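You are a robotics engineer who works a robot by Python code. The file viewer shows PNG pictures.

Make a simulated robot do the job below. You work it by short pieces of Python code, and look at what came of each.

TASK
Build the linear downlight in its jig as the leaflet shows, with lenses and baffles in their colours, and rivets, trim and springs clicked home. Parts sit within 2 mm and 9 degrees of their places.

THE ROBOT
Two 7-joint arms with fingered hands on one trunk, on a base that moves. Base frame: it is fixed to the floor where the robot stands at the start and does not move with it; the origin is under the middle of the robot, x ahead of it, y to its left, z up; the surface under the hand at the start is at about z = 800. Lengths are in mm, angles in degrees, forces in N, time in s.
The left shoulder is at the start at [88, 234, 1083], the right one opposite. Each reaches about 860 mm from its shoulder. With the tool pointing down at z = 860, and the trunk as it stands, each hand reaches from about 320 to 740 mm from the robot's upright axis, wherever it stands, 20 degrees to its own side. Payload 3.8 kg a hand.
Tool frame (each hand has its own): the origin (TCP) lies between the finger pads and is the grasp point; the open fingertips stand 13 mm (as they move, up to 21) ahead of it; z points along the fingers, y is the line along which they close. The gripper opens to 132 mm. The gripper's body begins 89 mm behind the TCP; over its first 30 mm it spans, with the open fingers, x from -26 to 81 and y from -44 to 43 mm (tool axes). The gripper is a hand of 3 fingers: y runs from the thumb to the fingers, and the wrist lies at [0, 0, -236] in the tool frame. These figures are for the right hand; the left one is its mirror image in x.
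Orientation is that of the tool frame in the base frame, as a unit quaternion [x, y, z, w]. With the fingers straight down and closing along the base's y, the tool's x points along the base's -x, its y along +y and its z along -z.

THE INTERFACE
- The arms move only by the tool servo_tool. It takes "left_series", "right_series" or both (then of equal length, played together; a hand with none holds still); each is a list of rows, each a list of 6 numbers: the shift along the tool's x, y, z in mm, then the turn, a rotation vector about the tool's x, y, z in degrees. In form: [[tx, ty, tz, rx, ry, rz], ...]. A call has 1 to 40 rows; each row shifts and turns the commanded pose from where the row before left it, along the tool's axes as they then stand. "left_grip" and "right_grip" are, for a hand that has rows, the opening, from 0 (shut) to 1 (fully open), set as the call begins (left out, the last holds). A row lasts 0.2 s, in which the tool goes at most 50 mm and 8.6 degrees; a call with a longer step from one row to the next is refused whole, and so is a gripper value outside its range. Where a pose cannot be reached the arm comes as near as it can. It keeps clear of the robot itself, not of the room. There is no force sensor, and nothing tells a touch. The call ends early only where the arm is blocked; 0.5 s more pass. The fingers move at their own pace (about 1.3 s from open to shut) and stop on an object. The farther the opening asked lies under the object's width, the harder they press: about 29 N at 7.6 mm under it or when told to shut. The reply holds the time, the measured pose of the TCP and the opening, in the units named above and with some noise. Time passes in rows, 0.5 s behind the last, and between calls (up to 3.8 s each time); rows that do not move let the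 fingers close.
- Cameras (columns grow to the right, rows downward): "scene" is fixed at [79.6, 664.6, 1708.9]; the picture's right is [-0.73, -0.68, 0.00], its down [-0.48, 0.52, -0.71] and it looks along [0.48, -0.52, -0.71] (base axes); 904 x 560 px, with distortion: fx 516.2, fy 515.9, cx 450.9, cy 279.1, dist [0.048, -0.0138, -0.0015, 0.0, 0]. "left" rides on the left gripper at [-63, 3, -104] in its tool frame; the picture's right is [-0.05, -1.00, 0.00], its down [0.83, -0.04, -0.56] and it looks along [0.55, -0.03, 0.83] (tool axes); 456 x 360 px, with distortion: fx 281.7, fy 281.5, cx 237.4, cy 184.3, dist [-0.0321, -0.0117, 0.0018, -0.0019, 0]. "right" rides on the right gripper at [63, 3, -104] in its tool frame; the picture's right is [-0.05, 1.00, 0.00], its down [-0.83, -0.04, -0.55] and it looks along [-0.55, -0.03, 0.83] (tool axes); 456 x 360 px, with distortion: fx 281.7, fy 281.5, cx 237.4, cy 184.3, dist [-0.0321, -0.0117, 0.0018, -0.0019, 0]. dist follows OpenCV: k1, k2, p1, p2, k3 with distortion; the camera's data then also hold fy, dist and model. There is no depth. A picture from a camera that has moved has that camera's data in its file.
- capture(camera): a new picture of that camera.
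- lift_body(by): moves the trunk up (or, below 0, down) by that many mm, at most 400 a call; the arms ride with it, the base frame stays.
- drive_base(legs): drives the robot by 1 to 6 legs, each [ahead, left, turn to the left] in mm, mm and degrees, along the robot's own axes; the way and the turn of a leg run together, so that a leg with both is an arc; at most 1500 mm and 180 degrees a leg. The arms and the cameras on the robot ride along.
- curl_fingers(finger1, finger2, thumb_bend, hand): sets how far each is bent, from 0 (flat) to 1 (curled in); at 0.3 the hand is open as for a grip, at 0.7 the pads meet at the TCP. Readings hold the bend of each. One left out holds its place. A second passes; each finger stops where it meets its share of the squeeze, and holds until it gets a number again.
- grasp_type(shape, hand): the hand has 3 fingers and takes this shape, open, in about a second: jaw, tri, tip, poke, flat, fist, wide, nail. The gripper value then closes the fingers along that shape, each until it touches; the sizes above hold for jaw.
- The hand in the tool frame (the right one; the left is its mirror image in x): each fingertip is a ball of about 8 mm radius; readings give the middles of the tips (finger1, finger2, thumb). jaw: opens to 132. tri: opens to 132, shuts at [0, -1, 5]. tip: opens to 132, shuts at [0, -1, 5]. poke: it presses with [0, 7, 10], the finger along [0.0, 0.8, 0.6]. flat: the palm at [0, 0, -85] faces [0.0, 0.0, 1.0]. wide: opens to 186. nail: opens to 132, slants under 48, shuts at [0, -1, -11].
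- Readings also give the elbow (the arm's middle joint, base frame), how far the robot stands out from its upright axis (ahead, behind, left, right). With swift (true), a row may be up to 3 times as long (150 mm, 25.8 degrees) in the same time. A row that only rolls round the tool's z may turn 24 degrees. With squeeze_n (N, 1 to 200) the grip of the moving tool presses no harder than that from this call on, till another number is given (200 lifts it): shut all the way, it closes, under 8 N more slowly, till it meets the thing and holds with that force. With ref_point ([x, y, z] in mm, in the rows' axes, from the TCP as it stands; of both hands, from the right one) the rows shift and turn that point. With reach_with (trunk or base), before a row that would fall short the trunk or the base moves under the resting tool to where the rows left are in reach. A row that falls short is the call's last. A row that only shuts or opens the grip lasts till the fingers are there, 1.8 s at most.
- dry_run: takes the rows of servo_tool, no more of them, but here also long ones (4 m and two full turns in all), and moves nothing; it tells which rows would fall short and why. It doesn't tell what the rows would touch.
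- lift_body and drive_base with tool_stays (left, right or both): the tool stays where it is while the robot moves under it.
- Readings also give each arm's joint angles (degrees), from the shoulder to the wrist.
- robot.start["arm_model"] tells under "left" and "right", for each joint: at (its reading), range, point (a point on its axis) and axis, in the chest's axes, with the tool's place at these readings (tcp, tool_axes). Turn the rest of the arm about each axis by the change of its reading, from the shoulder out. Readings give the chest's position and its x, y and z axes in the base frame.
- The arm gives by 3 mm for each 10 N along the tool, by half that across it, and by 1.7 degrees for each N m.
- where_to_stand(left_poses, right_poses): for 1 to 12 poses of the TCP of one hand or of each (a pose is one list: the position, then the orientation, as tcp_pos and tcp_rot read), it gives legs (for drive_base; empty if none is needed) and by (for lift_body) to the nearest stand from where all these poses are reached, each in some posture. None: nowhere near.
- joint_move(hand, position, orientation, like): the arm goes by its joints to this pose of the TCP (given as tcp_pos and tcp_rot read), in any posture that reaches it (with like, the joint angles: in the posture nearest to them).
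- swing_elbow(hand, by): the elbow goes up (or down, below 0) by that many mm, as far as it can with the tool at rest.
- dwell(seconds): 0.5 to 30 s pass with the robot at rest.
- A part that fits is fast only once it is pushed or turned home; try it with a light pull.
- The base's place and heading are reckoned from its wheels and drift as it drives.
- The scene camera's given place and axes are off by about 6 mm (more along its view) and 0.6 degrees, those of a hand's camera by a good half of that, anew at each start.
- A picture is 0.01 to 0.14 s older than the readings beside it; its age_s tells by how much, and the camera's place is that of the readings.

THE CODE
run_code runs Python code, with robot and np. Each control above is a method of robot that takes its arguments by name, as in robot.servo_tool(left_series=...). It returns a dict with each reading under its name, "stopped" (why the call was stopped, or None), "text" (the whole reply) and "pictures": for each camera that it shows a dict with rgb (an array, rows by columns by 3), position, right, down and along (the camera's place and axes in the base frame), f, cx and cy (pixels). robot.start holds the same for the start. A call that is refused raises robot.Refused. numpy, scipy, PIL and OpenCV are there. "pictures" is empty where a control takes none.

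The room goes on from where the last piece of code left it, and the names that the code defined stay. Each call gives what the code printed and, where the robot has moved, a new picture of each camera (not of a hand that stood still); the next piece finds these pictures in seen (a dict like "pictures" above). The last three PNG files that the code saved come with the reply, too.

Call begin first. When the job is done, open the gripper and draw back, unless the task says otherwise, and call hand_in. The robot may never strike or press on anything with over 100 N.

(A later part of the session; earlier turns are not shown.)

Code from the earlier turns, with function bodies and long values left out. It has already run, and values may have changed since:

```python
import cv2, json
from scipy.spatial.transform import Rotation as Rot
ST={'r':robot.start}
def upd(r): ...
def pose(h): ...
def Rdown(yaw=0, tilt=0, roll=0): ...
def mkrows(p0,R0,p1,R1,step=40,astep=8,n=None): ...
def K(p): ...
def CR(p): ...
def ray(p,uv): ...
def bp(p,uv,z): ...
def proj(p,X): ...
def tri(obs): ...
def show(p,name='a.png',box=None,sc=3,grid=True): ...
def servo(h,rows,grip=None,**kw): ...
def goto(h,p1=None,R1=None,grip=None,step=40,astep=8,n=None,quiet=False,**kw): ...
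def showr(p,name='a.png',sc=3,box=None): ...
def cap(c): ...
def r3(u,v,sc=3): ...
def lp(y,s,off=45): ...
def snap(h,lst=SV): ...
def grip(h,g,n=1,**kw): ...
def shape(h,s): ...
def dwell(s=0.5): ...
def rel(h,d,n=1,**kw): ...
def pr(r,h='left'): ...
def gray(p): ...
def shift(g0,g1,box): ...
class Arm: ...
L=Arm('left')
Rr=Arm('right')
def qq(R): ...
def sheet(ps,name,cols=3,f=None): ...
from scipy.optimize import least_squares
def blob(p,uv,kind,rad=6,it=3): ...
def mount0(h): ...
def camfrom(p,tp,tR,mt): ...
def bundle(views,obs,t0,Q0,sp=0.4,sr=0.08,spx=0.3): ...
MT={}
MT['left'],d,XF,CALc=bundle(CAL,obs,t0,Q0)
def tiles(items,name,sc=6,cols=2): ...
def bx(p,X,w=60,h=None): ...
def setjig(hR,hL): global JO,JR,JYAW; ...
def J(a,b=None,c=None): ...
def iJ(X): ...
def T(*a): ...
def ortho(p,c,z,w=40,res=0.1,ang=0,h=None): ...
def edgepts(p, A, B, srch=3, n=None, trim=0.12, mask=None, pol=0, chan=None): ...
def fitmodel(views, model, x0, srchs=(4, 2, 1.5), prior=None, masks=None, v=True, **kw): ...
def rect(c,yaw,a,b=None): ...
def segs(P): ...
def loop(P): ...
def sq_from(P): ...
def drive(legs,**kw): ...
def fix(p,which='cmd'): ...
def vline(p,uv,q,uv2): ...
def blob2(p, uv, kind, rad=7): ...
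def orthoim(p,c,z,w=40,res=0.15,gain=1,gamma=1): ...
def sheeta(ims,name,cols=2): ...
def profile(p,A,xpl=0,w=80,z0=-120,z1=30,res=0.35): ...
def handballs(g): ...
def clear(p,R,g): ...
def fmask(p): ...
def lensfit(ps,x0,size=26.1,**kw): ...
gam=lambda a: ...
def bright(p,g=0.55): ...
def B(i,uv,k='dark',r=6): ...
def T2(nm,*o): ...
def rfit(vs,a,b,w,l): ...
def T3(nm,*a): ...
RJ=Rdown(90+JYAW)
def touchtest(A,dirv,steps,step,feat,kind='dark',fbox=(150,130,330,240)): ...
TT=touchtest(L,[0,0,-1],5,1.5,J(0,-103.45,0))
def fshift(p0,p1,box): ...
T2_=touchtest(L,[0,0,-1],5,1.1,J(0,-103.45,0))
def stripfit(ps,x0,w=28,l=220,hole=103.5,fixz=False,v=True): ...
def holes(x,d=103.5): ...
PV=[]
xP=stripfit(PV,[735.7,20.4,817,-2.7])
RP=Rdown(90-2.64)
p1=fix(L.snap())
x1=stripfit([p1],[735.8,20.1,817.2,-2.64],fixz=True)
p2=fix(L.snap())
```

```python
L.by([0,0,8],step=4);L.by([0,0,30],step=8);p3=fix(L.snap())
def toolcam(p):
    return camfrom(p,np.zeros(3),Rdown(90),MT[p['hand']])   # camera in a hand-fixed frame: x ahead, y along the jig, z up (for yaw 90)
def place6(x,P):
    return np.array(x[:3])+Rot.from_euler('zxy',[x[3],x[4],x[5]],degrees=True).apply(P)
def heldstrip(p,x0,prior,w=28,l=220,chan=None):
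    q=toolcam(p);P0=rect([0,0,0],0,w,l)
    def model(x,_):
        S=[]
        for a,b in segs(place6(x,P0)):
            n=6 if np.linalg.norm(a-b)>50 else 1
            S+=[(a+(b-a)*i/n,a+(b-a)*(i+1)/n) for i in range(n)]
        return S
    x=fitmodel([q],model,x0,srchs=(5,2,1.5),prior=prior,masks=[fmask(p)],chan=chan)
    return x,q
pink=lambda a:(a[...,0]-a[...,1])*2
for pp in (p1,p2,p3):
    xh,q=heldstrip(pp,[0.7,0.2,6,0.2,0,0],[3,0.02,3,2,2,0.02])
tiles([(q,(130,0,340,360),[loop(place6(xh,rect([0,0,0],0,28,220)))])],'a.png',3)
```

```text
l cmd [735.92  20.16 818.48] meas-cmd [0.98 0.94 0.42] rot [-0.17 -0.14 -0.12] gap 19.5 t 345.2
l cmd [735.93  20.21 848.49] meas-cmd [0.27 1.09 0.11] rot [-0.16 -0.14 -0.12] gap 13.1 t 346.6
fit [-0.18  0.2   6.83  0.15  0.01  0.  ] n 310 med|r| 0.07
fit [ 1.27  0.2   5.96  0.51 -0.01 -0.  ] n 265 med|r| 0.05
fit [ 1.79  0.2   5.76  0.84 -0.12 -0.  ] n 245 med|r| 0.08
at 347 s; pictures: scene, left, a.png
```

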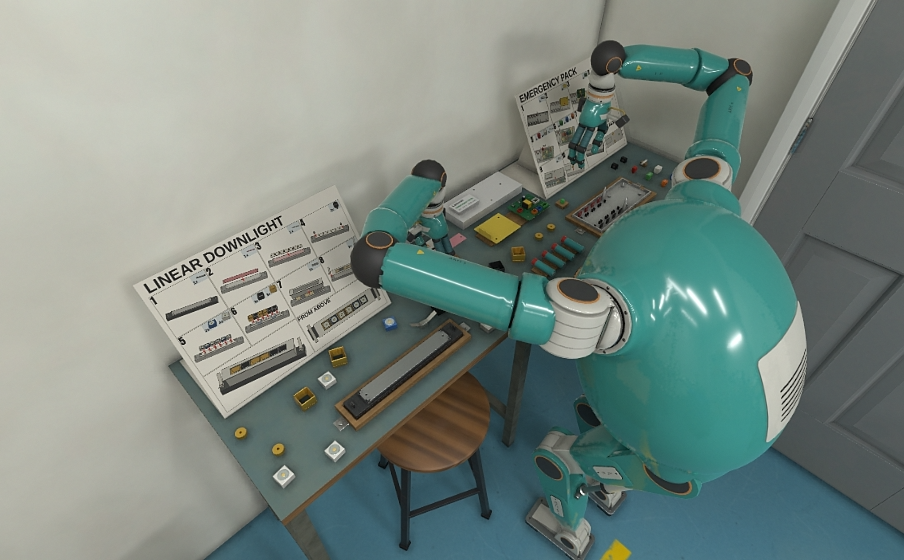

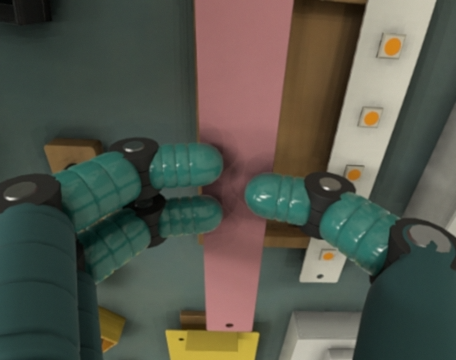

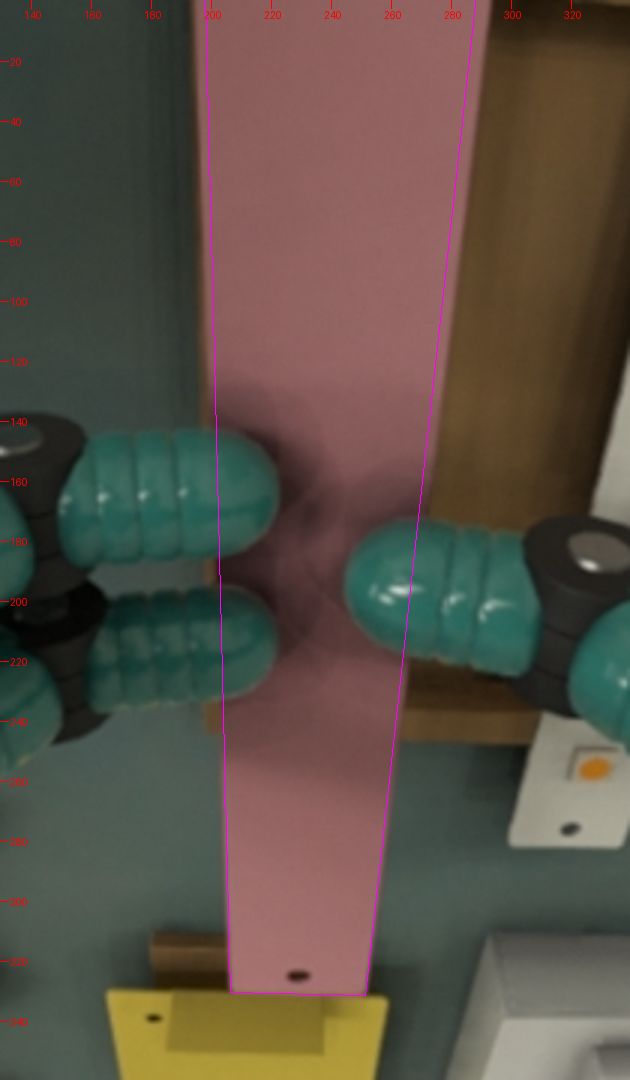

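```python
for i in range(3):
    pp=fix(L.snap());print(ST['r']['left_finger_gap'],pp['tips'],ST['r']['time'])
    xh,q=heldstrip(pp,[1.7,0.2,5.8,0.8,0,0],[3,0.02,3,2,2,0.02])
tiles([(q,(130,100,340,260))],'a.png',5)
```

```text
8.8 [[-12.1, 10.0, -11.9], [13.0, 10.6, -12.2], [-0.3, -13.6, -13.4]] 347.6
fit [ 1.75  0.2   6.29  1.01 -0.1  -0.  ] n 241 med|r| 0.1
5.2 [[-10.9, 7.8, -12.2], [12.4, 8.5, -12.2], [0.4, -11.3, -13.5]] 348.1
fit [ 1.99  0.2   5.92  0.95 -0.11 -0.  ] n 243 med|r| 0.1
1.2 [[-11.8, 7.0, -12.1], [12.0, 7.3, -10.9], [-0.3, -8.8, -12.7]] 348.6
fit [ 1.92  0.2   5.56  0.81 -0.13 -0.  ] n 247 med|r| 0.1
at 349 s; pictures: scene, left, a.png
```

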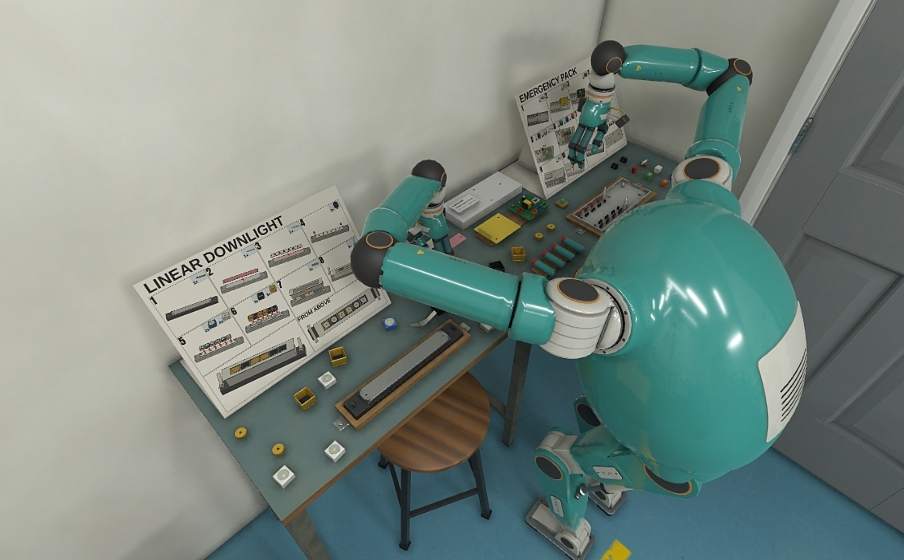

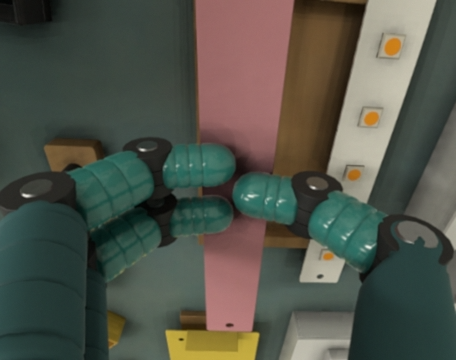

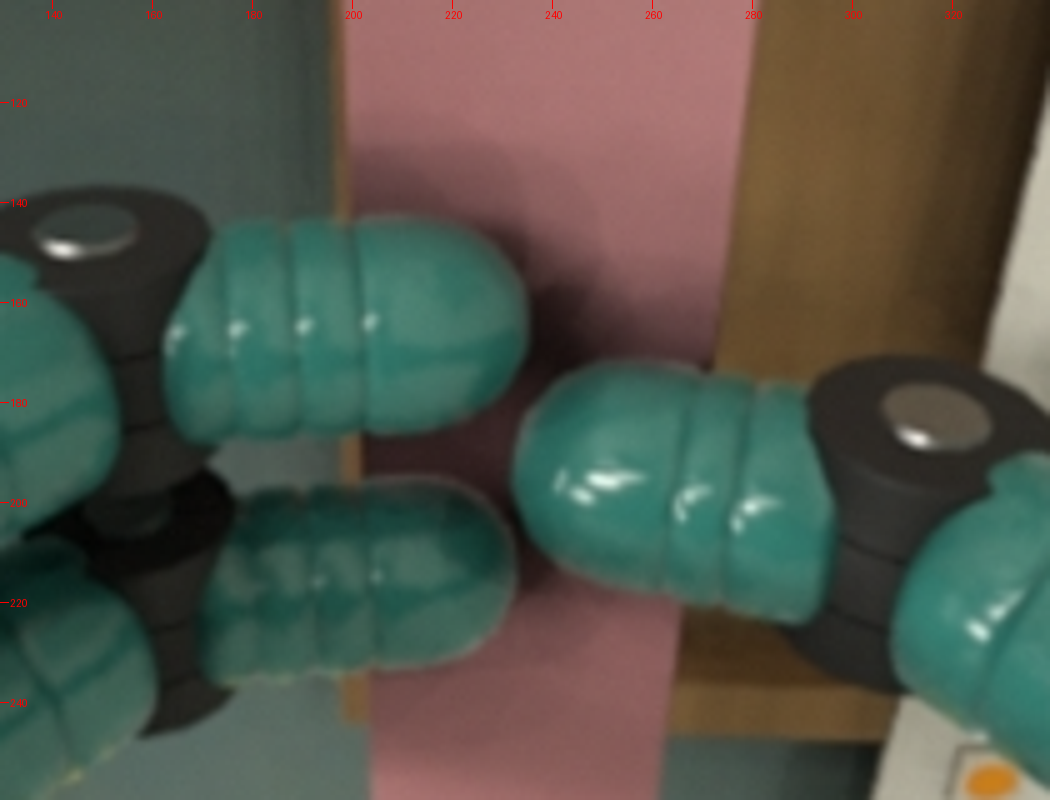

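```python
L.by([0,0,40],step=20);L.go([640,150,890],RJ,step=25);L.go(J(0,0,45),RJ,step=25)
Rr.go([600,-200,950],Rdown(60),grip=1);Rr.go([570,0,910],RJ)
print(Rr.dry(J(0,-150,25),RJ))
Rr.go(J(0,-160,35),RJ,step=25);print(ST['r']['right_elbow'],ST['r']['left_elbow'])
pr_=fix(Rr.snap());pl_=fix(L.snap())
xh,q=heldstrip(pl_,[1.7,0.2,5.8,0.8,0,0],[3,0.02,3,2,2,0.02])
tiles([(pr_,bx(pr_,J(0,-112,0),55),[loop(J(rect([0,0,0],0,28,220)))[2:4],J(0,-103.45,0)]),(pl_,bx(pl_,J(0,-112,0),55),[loop(J(rect([0,0,0],0,28,220)))[2:4],J(0,-103.45,0)])],'a.png',7)
```

```text
l cmd [735.93  20.23 888.49] meas-cmd [-0.13  0.77 -0.29] rot [-0.16 -0.13 -0.12] gap 0.0 t 349.6
l cmd [640.03 150.01 889.94] meas-cmd [ 0.87  0.19 -1.44] rot [-0.08 -0.23  0.03] gap 0.0 t 351.4
l cmd [568.34 268.38 876.6 ] meas-cmd [-0.74  1.92 -0.6 ] rot [-0.08 -0.08  0.03] gap 0.0 t 353.1
r cmd [ 600.02 -199.99  949.99] meas-cmd [ 0.28 -0.21  0.31] rot [ 0. -0.  0.] gap 131.3 t 355.3
r cmd [570.14  -0.02 909.93] meas-cmd [ 1.96 -1.88 -0.23] rot [-0.31  0.16 -0.12] gap 131.3 t 357.0
every row is in reach
r cmd [560.73 108.51 866.65] meas-cmd [ 1.27 -0.31  0.05] rot [-0.32  0.17 -0.13] gap 131.3 t 358.4
[597.8, -186.6, 1086.7] [341.1, 456.7, 1170.3]
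fit [ 2.22  0.2   5.67  0.83 -0.25 -0.  ] n 244 med|r| 0.05
at 359 s; pictures: scene, right, left, a.png
```

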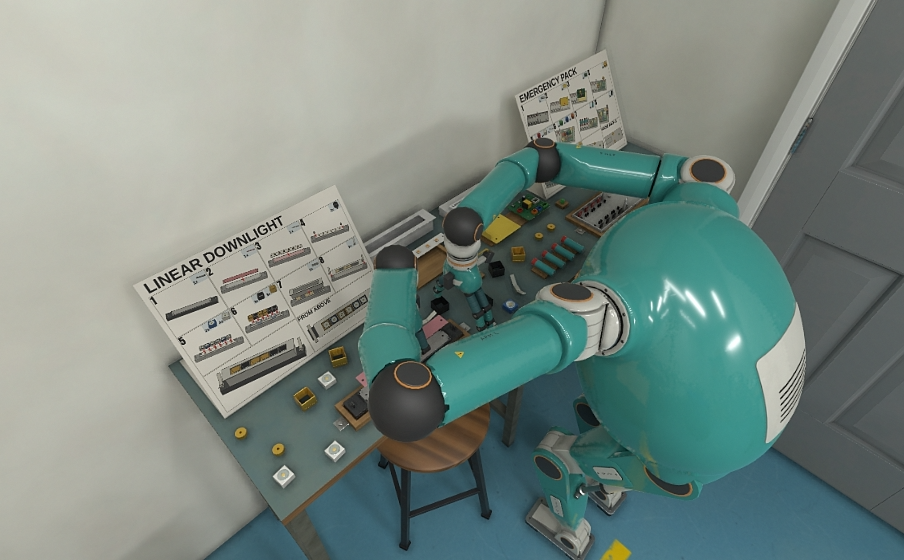

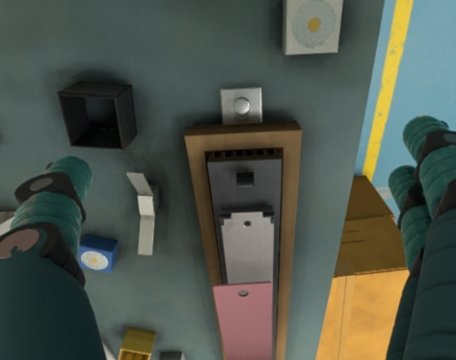

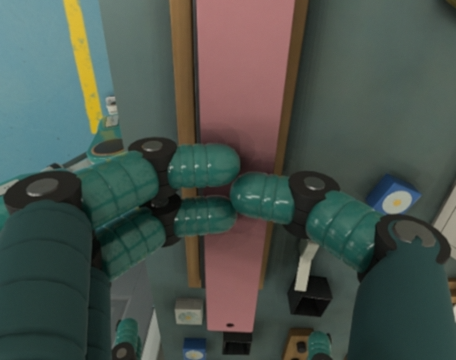

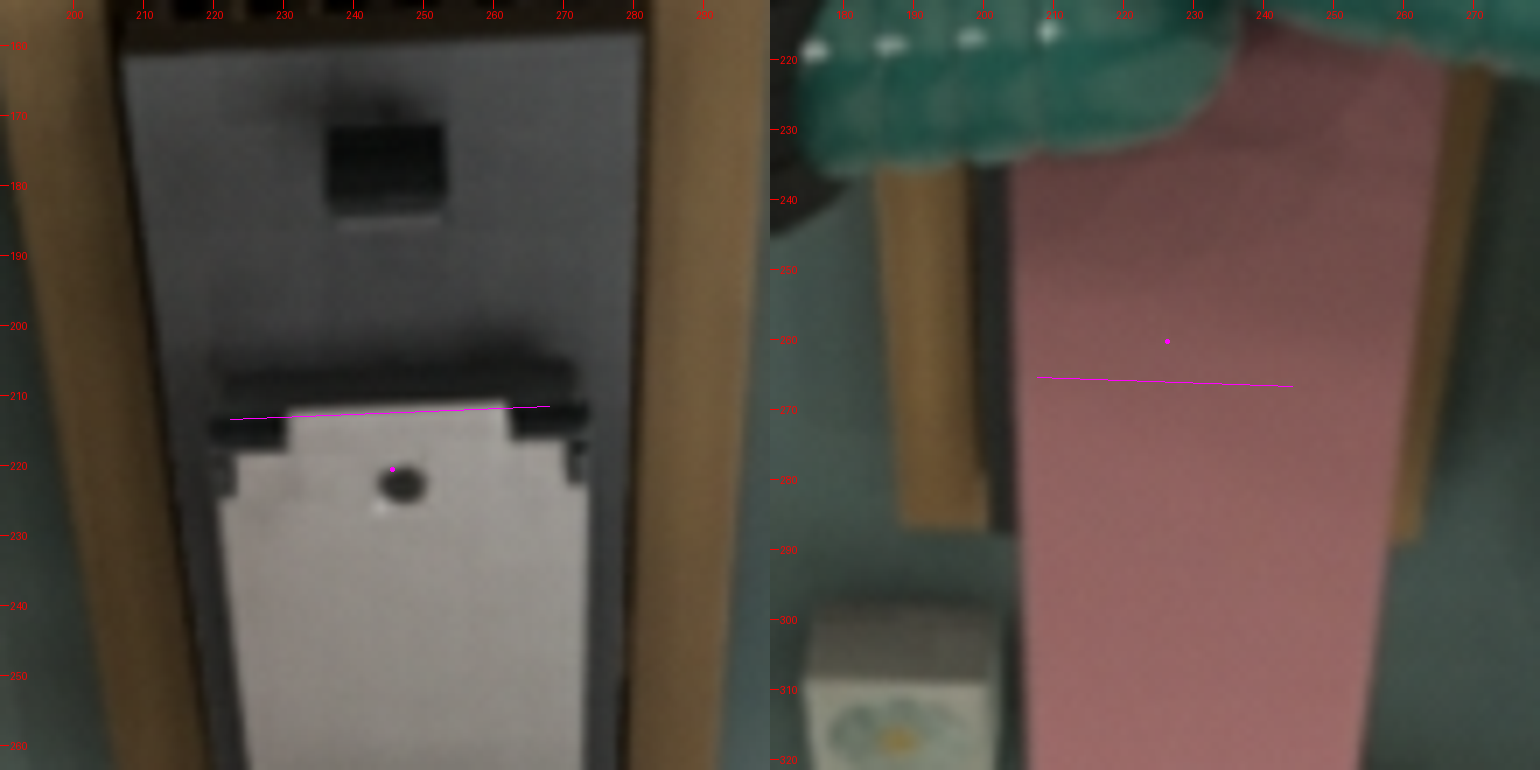

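```python
JO_new,JR_new,JYAW_new=JO.copy(),JR.copy(),JYAW
setjig(XF['hR'],XF['hL'])
def split(a,b,n): return [(a+(b-a)*i/n,a+(b-a)*(i+1)/n) for i in range(n)]
def rsegs(P,n=8,trimend=0):
    S=[]
    for a,b in segs(P):
        l=np.linalg.norm(a-b);u=(b-a)/l
        S+=split(a+u*trimend,b-u*trimend,n if l>100 else 1)
    return S
def visible_only(S,p):
    return S
mk=[fmask(p) for p in CALc]
def jrect(x): return J(rect([x[0],x[1],x[2]],x[3],x[4],x[5]))
xw=fitmodel(CALc,lambda x,p:rsegs(jrect(x)),[0,0,-16,0,67.4,315.2],masks=mk,srchs=(2.5,1.5,1.5))
xb_=fitmodel(CALc,lambda x,p:rsegs(jrect(x)),[0,0,-6.2,0,42,289.2],masks=mk,srchs=(1.5,1.2,1.2))
xp_=fitmodel(CALc,lambda x,p:rsegs(jrect(x),trimend=8),[0,0,0,0,33.5,226.4],masks=mk,srchs=(2.5,1.5,1.5))
def guide(sx,sy,h,xi=14.5,yi=110.5,t=2):
    return J(np.array([[sx*xi,sy*(yi-5),h],[sx*xi,sy*yi,h],[sx*(xi-5),sy*yi,h],[sx*(xi-5),sy*(yi+t),h],[sx*(xi+t),sy*(yi+t),h],[sx*(xi+t),sy*(yi-5),h],[sx*xi,sy*(yi-5),h]]))
def ov(sy,h): return [guide(1,sy,h),guide(-1,sy,h),loop(jrect(xb_))[(0 if sy>0 else 2):][:2]]
tiles([(bright(CALc[i]),bx(CALc[i],J(0,112,0),45),ov(1,3.5)) for i in (2,9,10)]+[(bright(CALc[i]),bx(CALc[i],J(0,-112,0),45),ov(-1,3.5)) for i in (6,7,5)],'a.png',7,3)
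JO,JR,JYAW=JO_new,JR_new,JYAW_new
```

```text
fit [ -0.01  -0.03 -15.64   0.    66.8  314.69] n 3893 med|r| 0.17
fit [  0.07  -0.03  -6.21   0.04  42.16 289.88] n 3023 med|r| 0.22
Traceback (most recent call last):
  File "code59", line 17, in <module>
    xp_=fitmodel(CALc,lambda x,p:rsegs(jrect(x),trimend=8),[0,0,0,0,33.5,226.4],masks=mk,srchs=(2.5,1.5,1.5))
  File "code19", line 40, in fitmodel
    s=least_squares(f,x,loss='cauchy',f_scale=0.5,diff_step=None,x_scale=1.0);x=s.x
  File "code19", line 35, in f
    A,B=map(np.array,M[i][j][:2]);P=proj(views[i],A+np.outer(ss,B-A));P2=proj(views[i],A+np.outer(ss+0.01,B-A))
                     ~~~~^^^
IndexError: list index out of range
at 359 s; pictures: none, as the robot has not moved
```

```python
def rsegs(P,n=8,trimend=0):
    S=[]
    for k,(a,b) in enumerate(segs(P)):
        l=np.linalg.norm(a-b);u=(b-a)/l
        S+=split(a+u*trimend,b-u*trimend,n if k%2 else 1)
    return S
xp_=fitmodel(CALc,lambda x,p:rsegs(jrect(x),trimend=8),[0,0,0,0,33.5,226.4],masks=mk,srchs=(2,1.5,1.5),prior=[1,1,1,1,1,1])
def guide(sx,sy,h,xi=14.5,yi=110.5,t=2):
    return J(np.array([[sx*xi,sy*(yi-5),h],[sx*xi,sy*yi,h],[sx*(xi-5),sy*yi,h],[sx*(xi-5),sy*(yi+t),h],[sx*(xi+t),sy*(yi+t),h],[sx*(xi+t),sy*(yi-5),h],[sx*xi,sy*(yi-5),h]]))
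def ov(sy,h): return [guide(1,sy,h),guide(-1,sy,h),loop(jrect(xb_))[(0 if sy>0 else 2):][:2]]
tiles([(bright(CALc[i]),bx(CALc[i],J(0,112,0),42),ov(1,3.5)) for i in (2,9,10)]+[(bright(CALc[i]),bx(CALc[i],J(0,-112,0),42),ov(-1,3.5)) for i in (6,7,5)],'a.png',7,3)
JO,JR,JYAW=JO_new,JR_new,JYAW_new;print(JO,JYAW)
```

```text
fit [  0.06  -0.09   0.09   0.    33.18 225.  ] n 2954 med|r| 0.18
[568.36 268.31 831.64] -2.781503258620445
at 359 s; pictures: a.png
```

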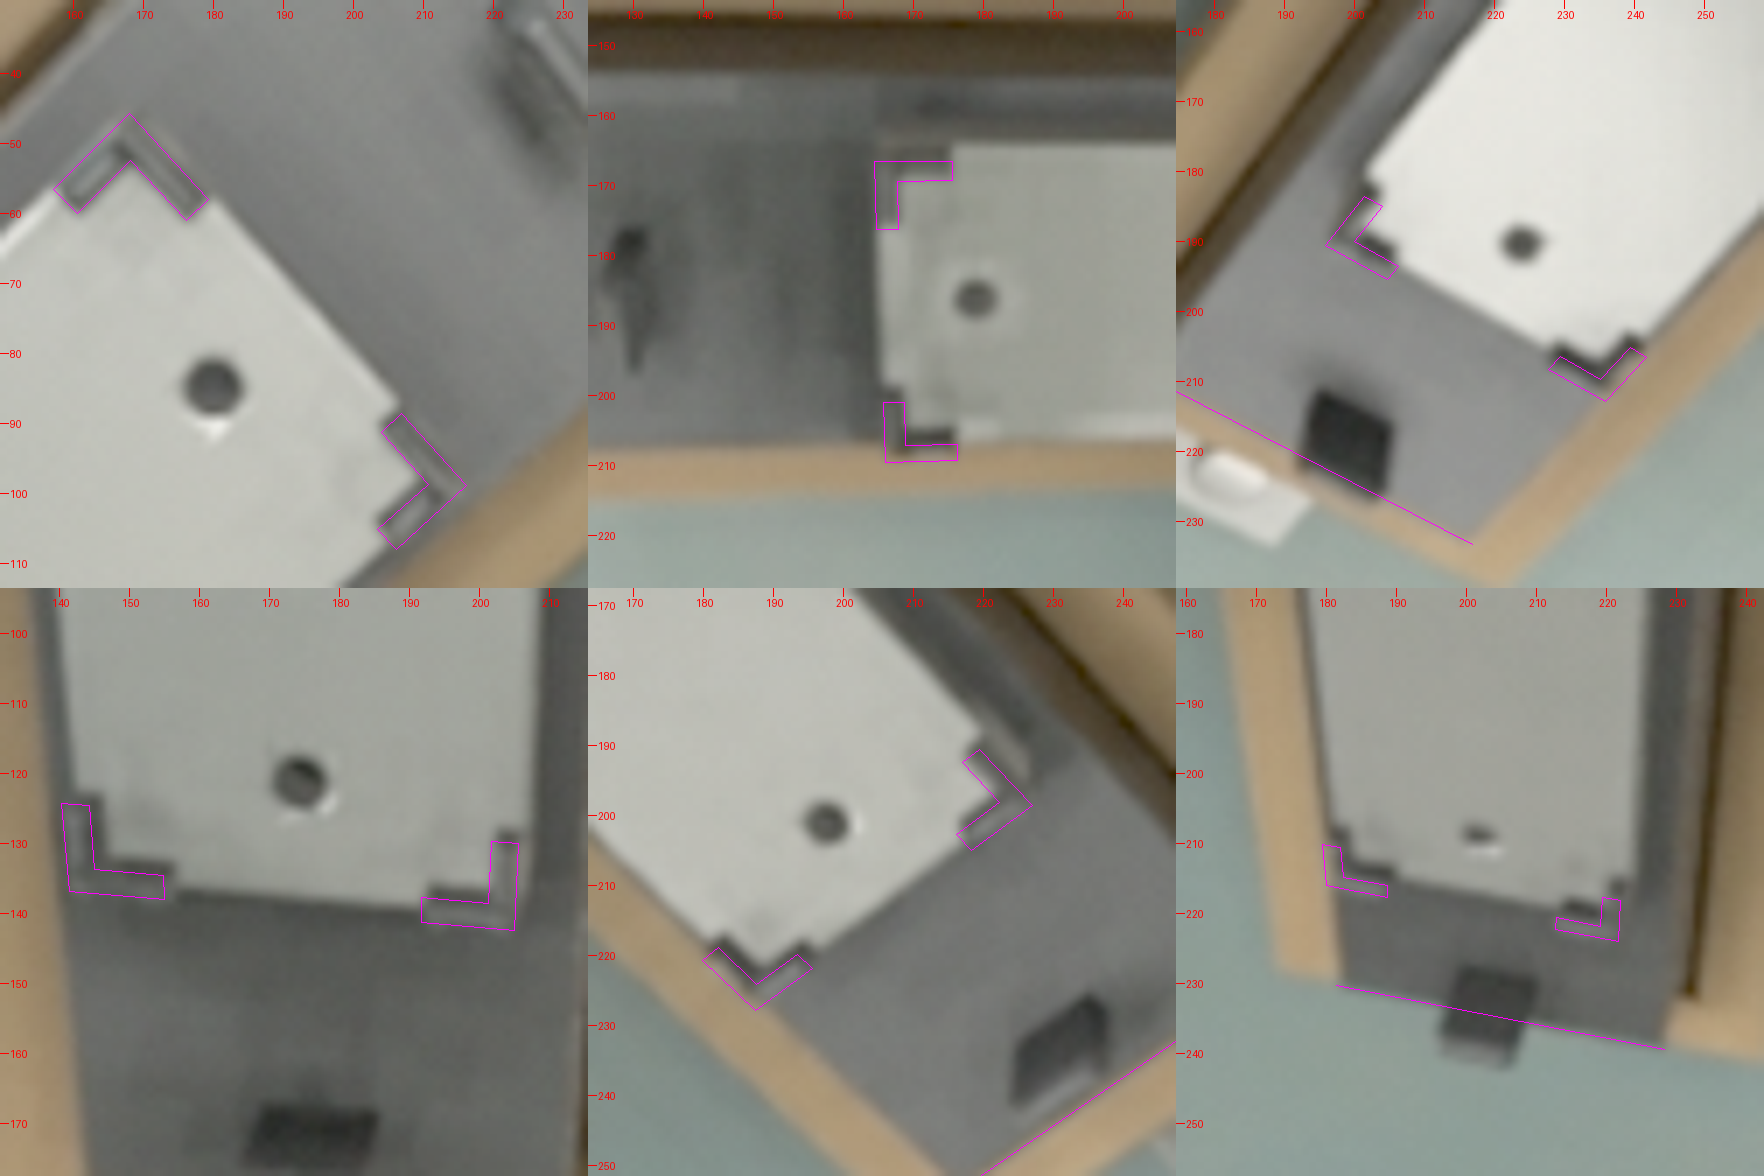

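```python
def jbox(cx,cy,w,l,z0,z1): return (J(cx,cy,(z0+z1)/2),JR.copy(),np.array([w/2,l/2,(z1-z0)/2]))
def occl(o,P,boxes,infl=0.7):
    P=np.atleast_2d(P);d=o-P;n=np.linalg.norm(d,axis=1);d=d/n[:,None];hit=np.zeros(len(P),bool)
    for c,M,hs in boxes:
        a=(P+d*2.5-c)@M;b=d@M;b[abs(b)<1e-9]=1e-9;h=hs+[infl,infl,0.0]
        t1=(-h-a)/b;t2=(h-a)/b;tn=np.minimum(t1,t2).max(1);tf=np.maximum(t1,t2).min(1)
        hit|=(tf>np.maximum(tn,0))&(tn<n)
    return hit
def jedges(w,l,z,trim=1.0,cy=0,seg=9):
    S=[]
    for a,b in segs(J(rect([0,cy,z],0,w,l))):
        ll=np.linalg.norm(a-b);u=(b-a)/ll;S+=split(a+u*trim,b-u*trim,max(1,int(round(ll/seg))))
    return S
BUILT=[];EXTRA=[]
def statics(): return [jbox(0,0,42.1,289.9,-16,-6.3),jbox(0,0,33.2,225,-6,-0.1)]+[jbox(0,s*135.8,10,2,-6,5.5) for s in(1,-1)]+[jbox(a*13,b*109,7,7,0,3.5) for a in(1,-1) for b in(1,-1)]+BUILT
def inview(p,P,m=5):
    c=(np.atleast_2d(P)-p['position'])@CR(p).T;uv=np.atleast_2d(proj(p,P))
    return (c[:,2]>20)&(abs(c[:,0]/c[:,2])<1)&(abs(c[:,1]/c[:,2])<0.8)&(uv[:,0]>m)&(uv[:,0]<456-m)&(uv[:,1]>m)&(uv[:,1]<360-m)
def fingerboxes(p):
    return []
def collect(p,S,srch,mask,chan=None):
    E=[]
    for sg in S:
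        e=edgepts(p,sg[0],sg[1],srch,mask=mask,trim=0.1,chan=chan,pol=sg[2] if len(sg)>2 else 0)
        for s,uv,g in e:E.append((sg[0]+s*(sg[1]-sg[0]),(sg[1]-sg[0])/np.linalg.norm(sg[1]-sg[0]),uv))
    return [np.array(a) for a in zip(*E)] if E else None
def eres(p,E):
    P=proj(p,E[0]);t=proj(p,E[0]+0.1*E[1])-P;t/=np.linalg.norm(t,axis=1)[:,None]
    return ((E[2]-P)*np.c_[t[:,1],-t[:,0]]).sum(1)
OFF={'left':np.zeros(6),'right':np.zeros(6)}
def loc(p,held=[],pts=[],v=True,srchs=(3,1.5,1.2),sp=0.8,sr=0.08):
    h=p['hand'];c0,R0=p['cmd'];x=OFF[h].copy()
    def mk(x):
        tp=c0+x[:3];tR=Rot.from_rotvec(np.radians(x[3:]))*R0;q=camfrom(p,tp,tR,MT[h]);q['tool']=(tp,tR);return q
    q=mk(x);S=jedges(66.8,314.7,-15.64)+jedges(42.16,289.9,-6.21)+jedges(33.18,225,0,8)+EXTRA
    B_=statics()+list(held);A=np.array([s[0] for s in S]);Bq=np.array([s[1] for s in S]);o=q['position']
    ok=inview(q,(A+Bq)/2)&~occl(o,A,B_)&~occl(o,Bq,B_)&~occl(o,(A+Bq)/2,B_);S=[s for s,k in zip(S,ok) if k]
    m=fmask(p);x0=x.copy();sg=np.array([sp]*3+[sr,sr,sr*2])
    for sr_ in srchs:
        E=collect(mk(x),S,sr_,m)
        def f(x):
            q=mk(x);r=eres(q,E);r=np.sign(r)*np.sqrt(np.log1p((r/0.4)**2))*0.6
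            return np.concatenate([r,(x-np.r_[x0[:3],0,0,x0[5]])/sg]+[(proj(q,X)-uv)/0.2 for X,uv in pts])
        s=least_squares(f,x);x=s.x
    q=mk(x);sd=np.sqrt(np.diag(np.linalg.inv(s.jac.T@s.jac)))
    if v:print('loc',h[0],x,'sd',sd[:3],'n',len(E[0]),'med',round(float(np.median(abs(eres(q,E)))),2))
    q['off']=x;q['E']=E;return q
def H2W(tool,x):
    # pose of a part given in the hand-fixed frame -> world (position, Rotation)
    G=tool[1]*Rdown(90).inv();return tool[0]+G.apply(x[:3]),G*Rot.from_euler('zxy',x[3:6],degrees=True)
def jpose(pw,Rw): return np.r_[iJ(pw),(Rot.from_matrix(JR).inv()*Rw).as_euler('zxy',degrees=True)]
def heldbox(tool,x,w,l,h):
    pw,Rw=H2W(tool,x);return (pw+Rw.apply([0,0,-h/2]),Rw.as_matrix(),np.array([w/2,l/2,h/2]))
def aim(A,q,x,tgt,yaw=0,level=True):
    # commanded pose that brings the held part (x in hand frame) to jig place tgt, from the registered picture q
    pw,Rw=H2W(q['tool'],x);Rt=Rot.from_matrix(JR)*Rot.from_euler('z',yaw,degrees=True)
    D=Rt*Rw.inv()
    if not level: D=Rot.from_euler('z',D.as_euler('zxy')[0])
    tp=J(tgt)-D.apply(pw-q['tool'][0])
    return q['cmd'][0]+(tp-q['tool'][0]),D*q['cmd'][1]
qr=loc(pr_,held=[heldbox(pl_['cmd'],xh,28,220,1)]);OFF['right']=qr['off']
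ql=loc(pl_,held=[heldbox(pl_['cmd'],xh,28,220,1)])
print(jpose(*H2W(ql['tool'],xh)))
pt,Rt=aim(L,ql,xh,[0,0,9]);L.go(pt,Rt,step=10)
def padcheck(x0,w=28,l=220,t=1):
    pl=fix(L.snap());pr=fix(Rr.snap(0));xh,q=heldstrip(pl,x0,[3,0.02,3,2,2,0.02])
    hb=[heldbox(pl['cmd'],xh,w,l,t)];ql=loc(pl,hb);qr=loc(pr,hb);OFF['left']=ql['off']*[1,0.5,0.5,0,0,1];OFF['right']=qr['off']
    pw,Rw=H2W(ql['tool'],xh);print('part in jig',jpose(pw,Rw))
    H=pw+Rw.apply([0,-103.5,0]);ul=blob2(ql,proj(ql,H),'dark',6);ur=blob2(qr,proj(qr,H),'dark',7)
    X,e=tri([(ql,ul),(qr,ur)]);print('right hole by stereo',iJ(X),e,'by model',iJ(H))
    O=[J(rect([0,0,iJ(H)[2]],0,w,l))[2:4]]
    tiles([(bright(qr,.7),bx(qr,J(0,-110,0),45),O),(bright(ql,.7),bx(ql,J(0,-110,0),45),O),(bright(ql,.7),(180,0,310,90))],'a.png',7,3)
    return xh,ql,qr
xh,ql,qr=padcheck(xh)
```

```text
loc r [ 0.55 -0.51 -1.47 -0.05  0.01 -0.2 ] sd [0.08 0.09 0.16] n 412 med 0.12
loc l [-0.04 -0.   -0.86  0.04 -0.03 -0.14] sd [0.09 0.48 0.13] n 254 med 0.07
[ 2.15  0.26 49.77  0.68 -0.21 -0.04]
l cmd [566.14 268.25 835.79] meas-cmd [-0.74  0.15 -0.39] rot [-0.36 -0.02  0.13] gap 0.0 t 360.7
fit [ 1.76  0.2   9.3   1.22  1.64 -0.01] n 231 med|r| 0.28
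loc l [ 0.21 -0.64 -0.47  0.   -0.07 -0.  ] sd [0.04 0.39 0.07] n 402 med 0.1
loc r [ 0.63 -0.73 -1.39 -0.01  0.05 -0.21] sd [0.09 0.09 0.16] n 434 med 0.15
part in jig [-0.22 -0.64 12.99  0.54  1.85 -0.06]
right hole by stereo [   0.35 -103.97    9.8 ] [array([-0., -0.]), array([-0.,  0.])] by model [   0.77 -104.09    9.65]
at 361 s; pictures: scene, left
```

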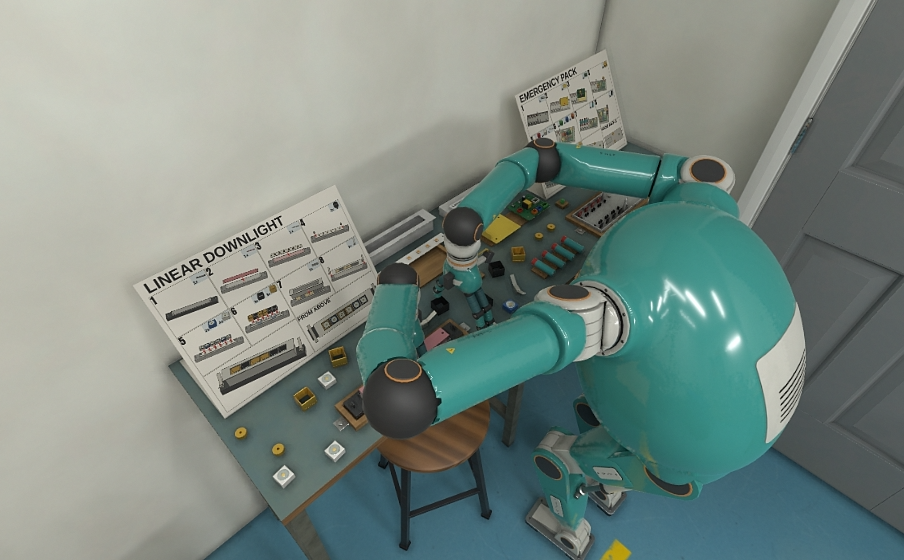

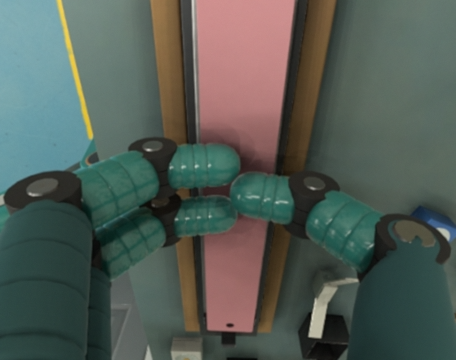

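```python
def heldstrip(p,x0,prior,w=28,l=220,chan=None,srchs=(2.5,1.5,1.2)):
    q=toolcam(p);P0=rect([0,0,0],0,w,l)
    def model(x,_):
        S=[]
        for k,(a,b) in enumerate(segs(place6(x,P0))): S+=split(a,b,6 if k%2 else 1)
        return S
    return fitmodel([q],model,x0,srchs=srchs,prior=prior,masks=[fmask(p)],chan=chan),q
def padcheck(x0,w=28,l=220,t=1,chan=pink,name='b.png'):
    pl=fix(L.snap());pr=fix(Rr.snap(0));xh,q=heldstrip(pl,x0,[3,0.02,3,2,2,0.02],chan=chan)
    hb=[heldbox(pl['cmd'],xh,w,l,t)];ql=loc(pl,hb);qr=loc(pr,hb);OFF['left']=ql['off']*[1,0.5,0.5,0,0,1];OFF['right']=qr['off']
    pw,Rw=H2W(ql['tool'],xh);print('part in jig',jpose(pw,Rw))
    H=pw+Rw.apply([0,-103.5,0]);ul=blob2(ql,proj(ql,H),'dark',6);ur=blob2(qr,proj(qr,H),'dark',7)
    X,e=tri([(ql,ul),(qr,ur)]);print('right hole by stereo',iJ(X),e,'by model',iJ(H))
    O=[J(rect([0,0,iJ(H)[2]],0,w,l))[2:4]]
    tiles([(bright(qr,.7),bx(qr,J(0,-110,0),45),O),(bright(ql,.7),bx(ql,J(0,-110,0),45),O),(bright(ql,.7),(180,0,310,90))],name,6,3)
    return xh,ql,qr
xh,ql,qr=padcheck([2.22,0.2,5.67,0.83,-0.25,0])
```

```text
fit [ 2.26  0.21  6.07  0.83 -0.14 -0.  ] n 245 med|r| 0.06
loc l [ 0.31 -0.62 -0.35  0.02 -0.    0.01] sd [0.03 0.39 0.07] n 471 med 0.09
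loc r [ 0.63 -0.74 -1.38 -0.01  0.06 -0.19] sd [0.09 0.09 0.16] n 444 med 0.17
part in jig [ 0.38 -0.61  9.87  0.16  0.08  0.03]
right hole by stereo [   0.44 -103.95    9.89] [array([-0.1, -0. ]), array([-0.1,  0. ])] by model [   0.67 -104.11    9.72]
at 362 s; pictures: scene
```

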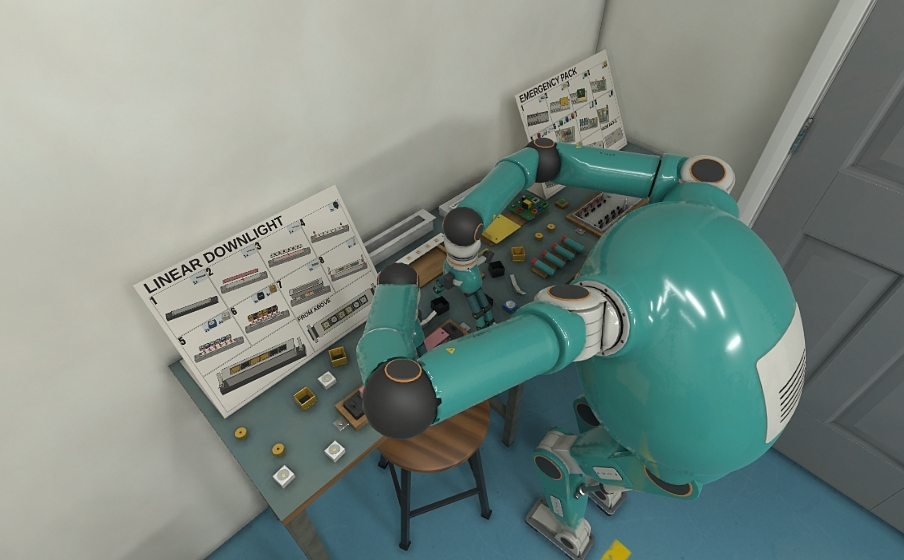

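View /workdir/runs/start0/b.png

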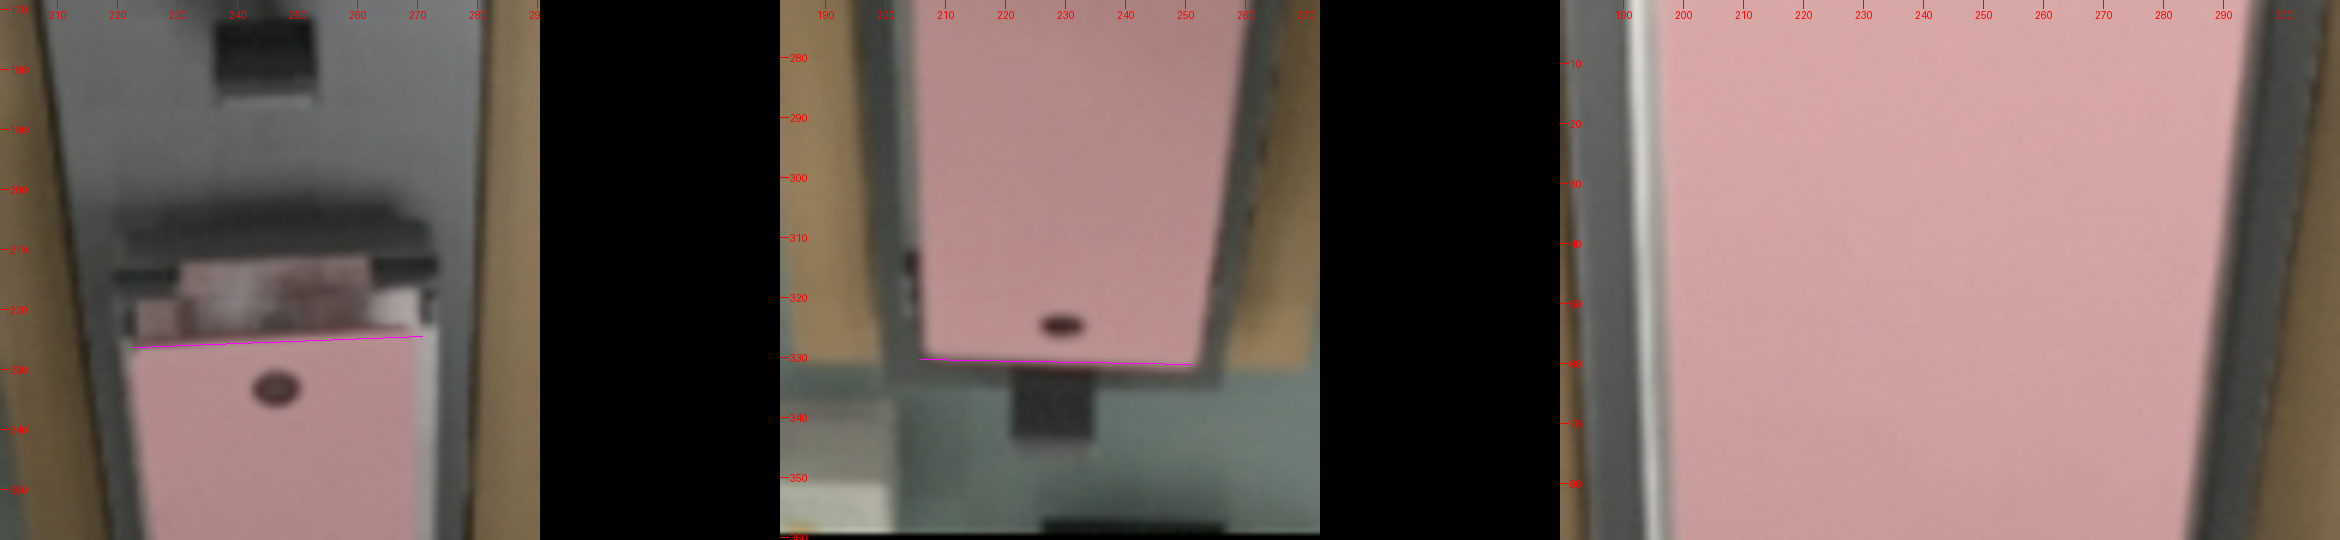

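```python
import os,time
print(os.getcwd())
fs=sorted(os.listdir('.'),key=os.path.getmtime)
print(len(fs),[(f,round(time.time()-os.path.getmtime(f))) for f in fs[-8:]])
```

```text
/workdir/runs/start0
10 [('c.png', 1909), ('.shown', 130), ('a.png', 58), ('b.png', 24), ('.new', 23), ('.mark', 23), ('pics', 20), ('.link', 0)]
at 362 s; pictures: none, as the robot has not moved
```

```python
def padcheck(x0,w=28,l=220,t=1,chan=pink,name='a.png'):
    pl=fix(L.snap());pr=fix(Rr.snap(0));xh,q=heldstrip(pl,x0,[3,0.02,3,2,2,0.02],chan=chan)
    hb=[heldbox(pl['cmd'],xh,w,l,t)];ql=loc(pl,hb);qr=loc(pr,hb);OFF['left']=ql['off']*[1,0.5,0.5,0,0,1];OFF['right']=qr['off']
    pw,Rw=H2W(ql['tool'],xh);print('part in jig',jpose(pw,Rw))
    H=pw+Rw.apply([0,-103.5,0]);ul=blob2(ql,proj(ql,H),'dark',6);ur=blob2(qr,proj(qr,H),'dark',7)
    X,e=tri([(ql,ul),(qr,ur)]);print('right hole by stereo',iJ(X),e,'by model',iJ(H))
    O=[J(rect([0,0,iJ(H)[2]],0,w,l))[2:4]]
    tiles([(bright(qr,.7),bx(qr,J(0,-110,0),45),O),(bright(ql,.7),bx(ql,J(0,-110,0),45),O)],name,8,3)
    return xh,ql,qr
pt,Rt=aim(L,ql,xh,[0.1,0,5.6],yaw=0.02);L.go(pt,Rt,step=3)
xh,ql,qr=padcheck(xh)
```

```text
l cmd [565.87 268.83 831.49] meas-cmd [ 0.13 -0.63 -0.19] rot [-0.2  -0.07  0.26] gap 0.0 t 362.4
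fit [ 2.24  0.21  5.94  0.83 -0.16 -0.  ] n 247 med|r| 0.05
loc l [ 0.44 -0.95 -0.22  0.04 -0.05  0.14] sd [0.03 0.38 0.06] n 616 med 0.11
loc r [ 0.62 -0.71 -1.39 -0.03  0.04 -0.2 ] sd [0.09 0.09 0.17] n 438 med 0.15
part in jig [ 0.22 -0.36  5.57  0.16  0.   -0.05]
right hole by stereo [   0.32 -103.92    5.76] [array([-0., -0.]), array([-0.,  0.])] by model [   0.51 -103.86    5.57]
at 363 s; pictures: scene, left, a.png
```

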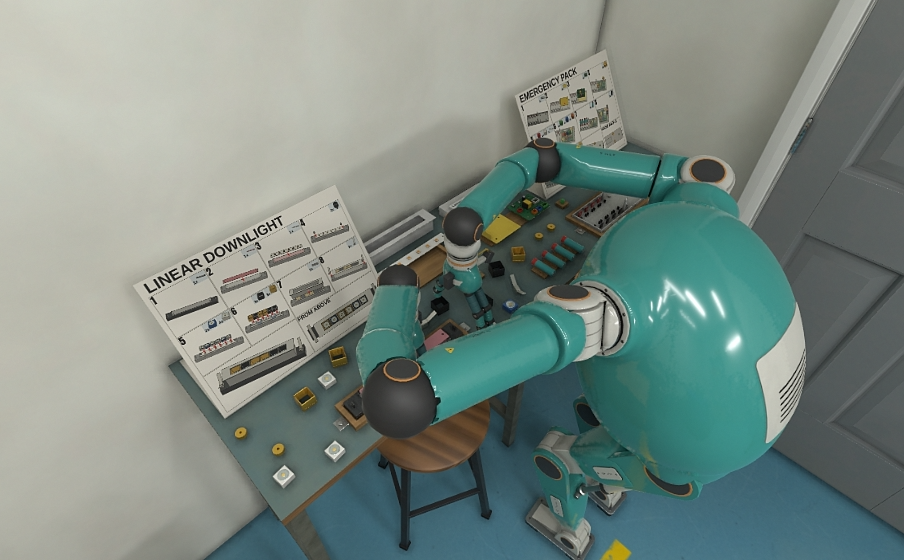

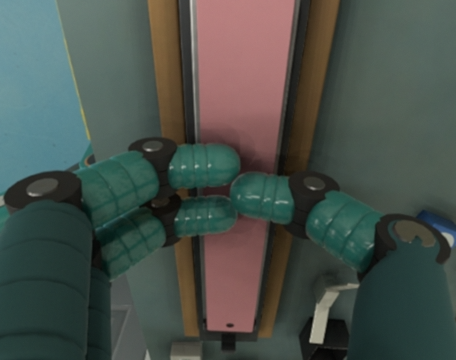

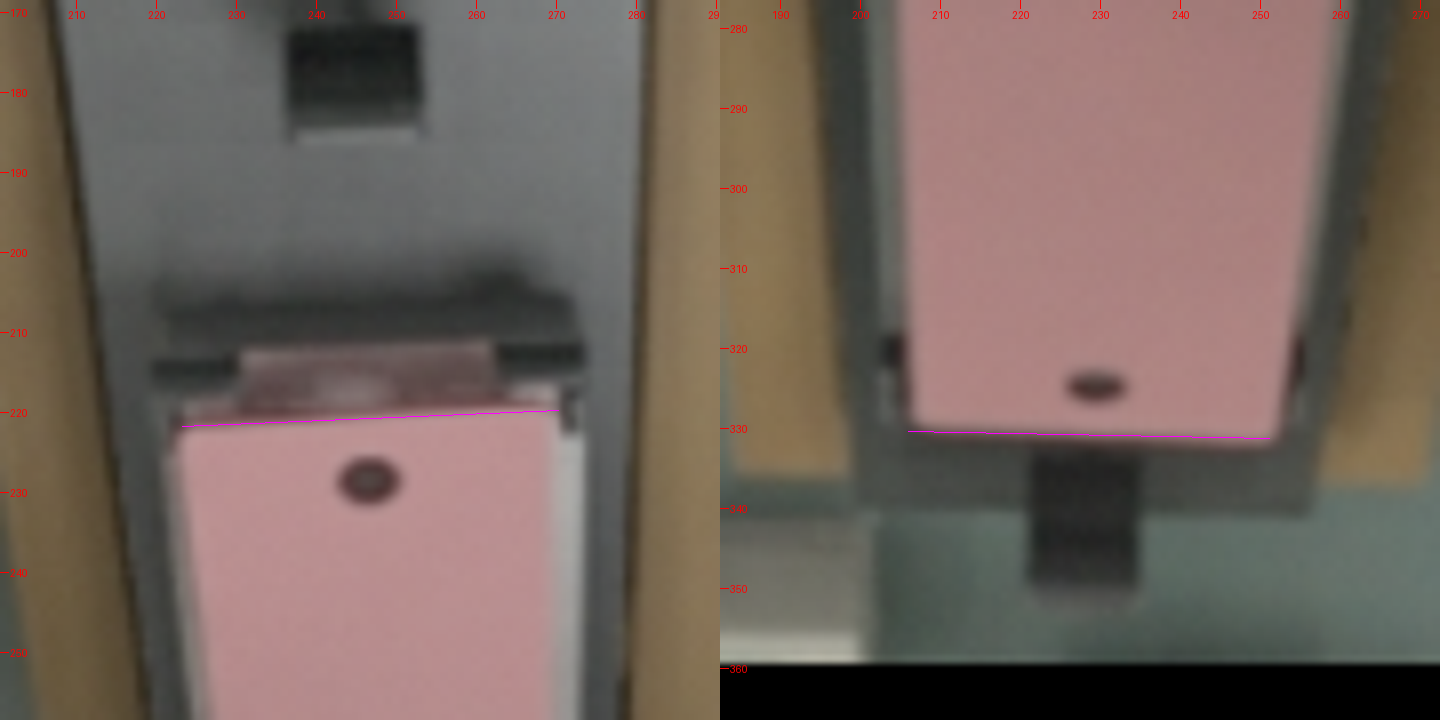

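```python
pt,Rt=aim(L,ql,xh,[0.05,0.1,2.7],yaw=0.03);L.go(pt,Rt,n=2,learn=False)
xh,ql,qr=padcheck(xh)
```

```text
l cmd [565.72 269.3  828.62] meas-cmd [-0.92  0.2   0.18] rot [-0.12 -0.2  -0.09] gap 0.0 t 363.5
fit [ 2.29  0.21  5.9   1.03 -0.19 -0.01] n 247 med|r| 0.05
loc l [ 0.24 -1.02  0.24  0.07 -0.11 -0.22] sd [0.02 0.41 0.05] n 637 med 0.11
loc r [ 0.71 -0.74 -1.53 -0.05  0.03 -0.16] sd [0.09 0.09 0.17] n 437 med 0.17
part in jig [-0.11  0.01  3.12 -0.13  0.   -0.06]
right hole by stereo [  -0.53 -103.74    3.67] [array([-0., -0.]), array([-0.,  0.])] by model [  -0.35 -103.49    3.12]
at 364 s; pictures: scene, a.png
```

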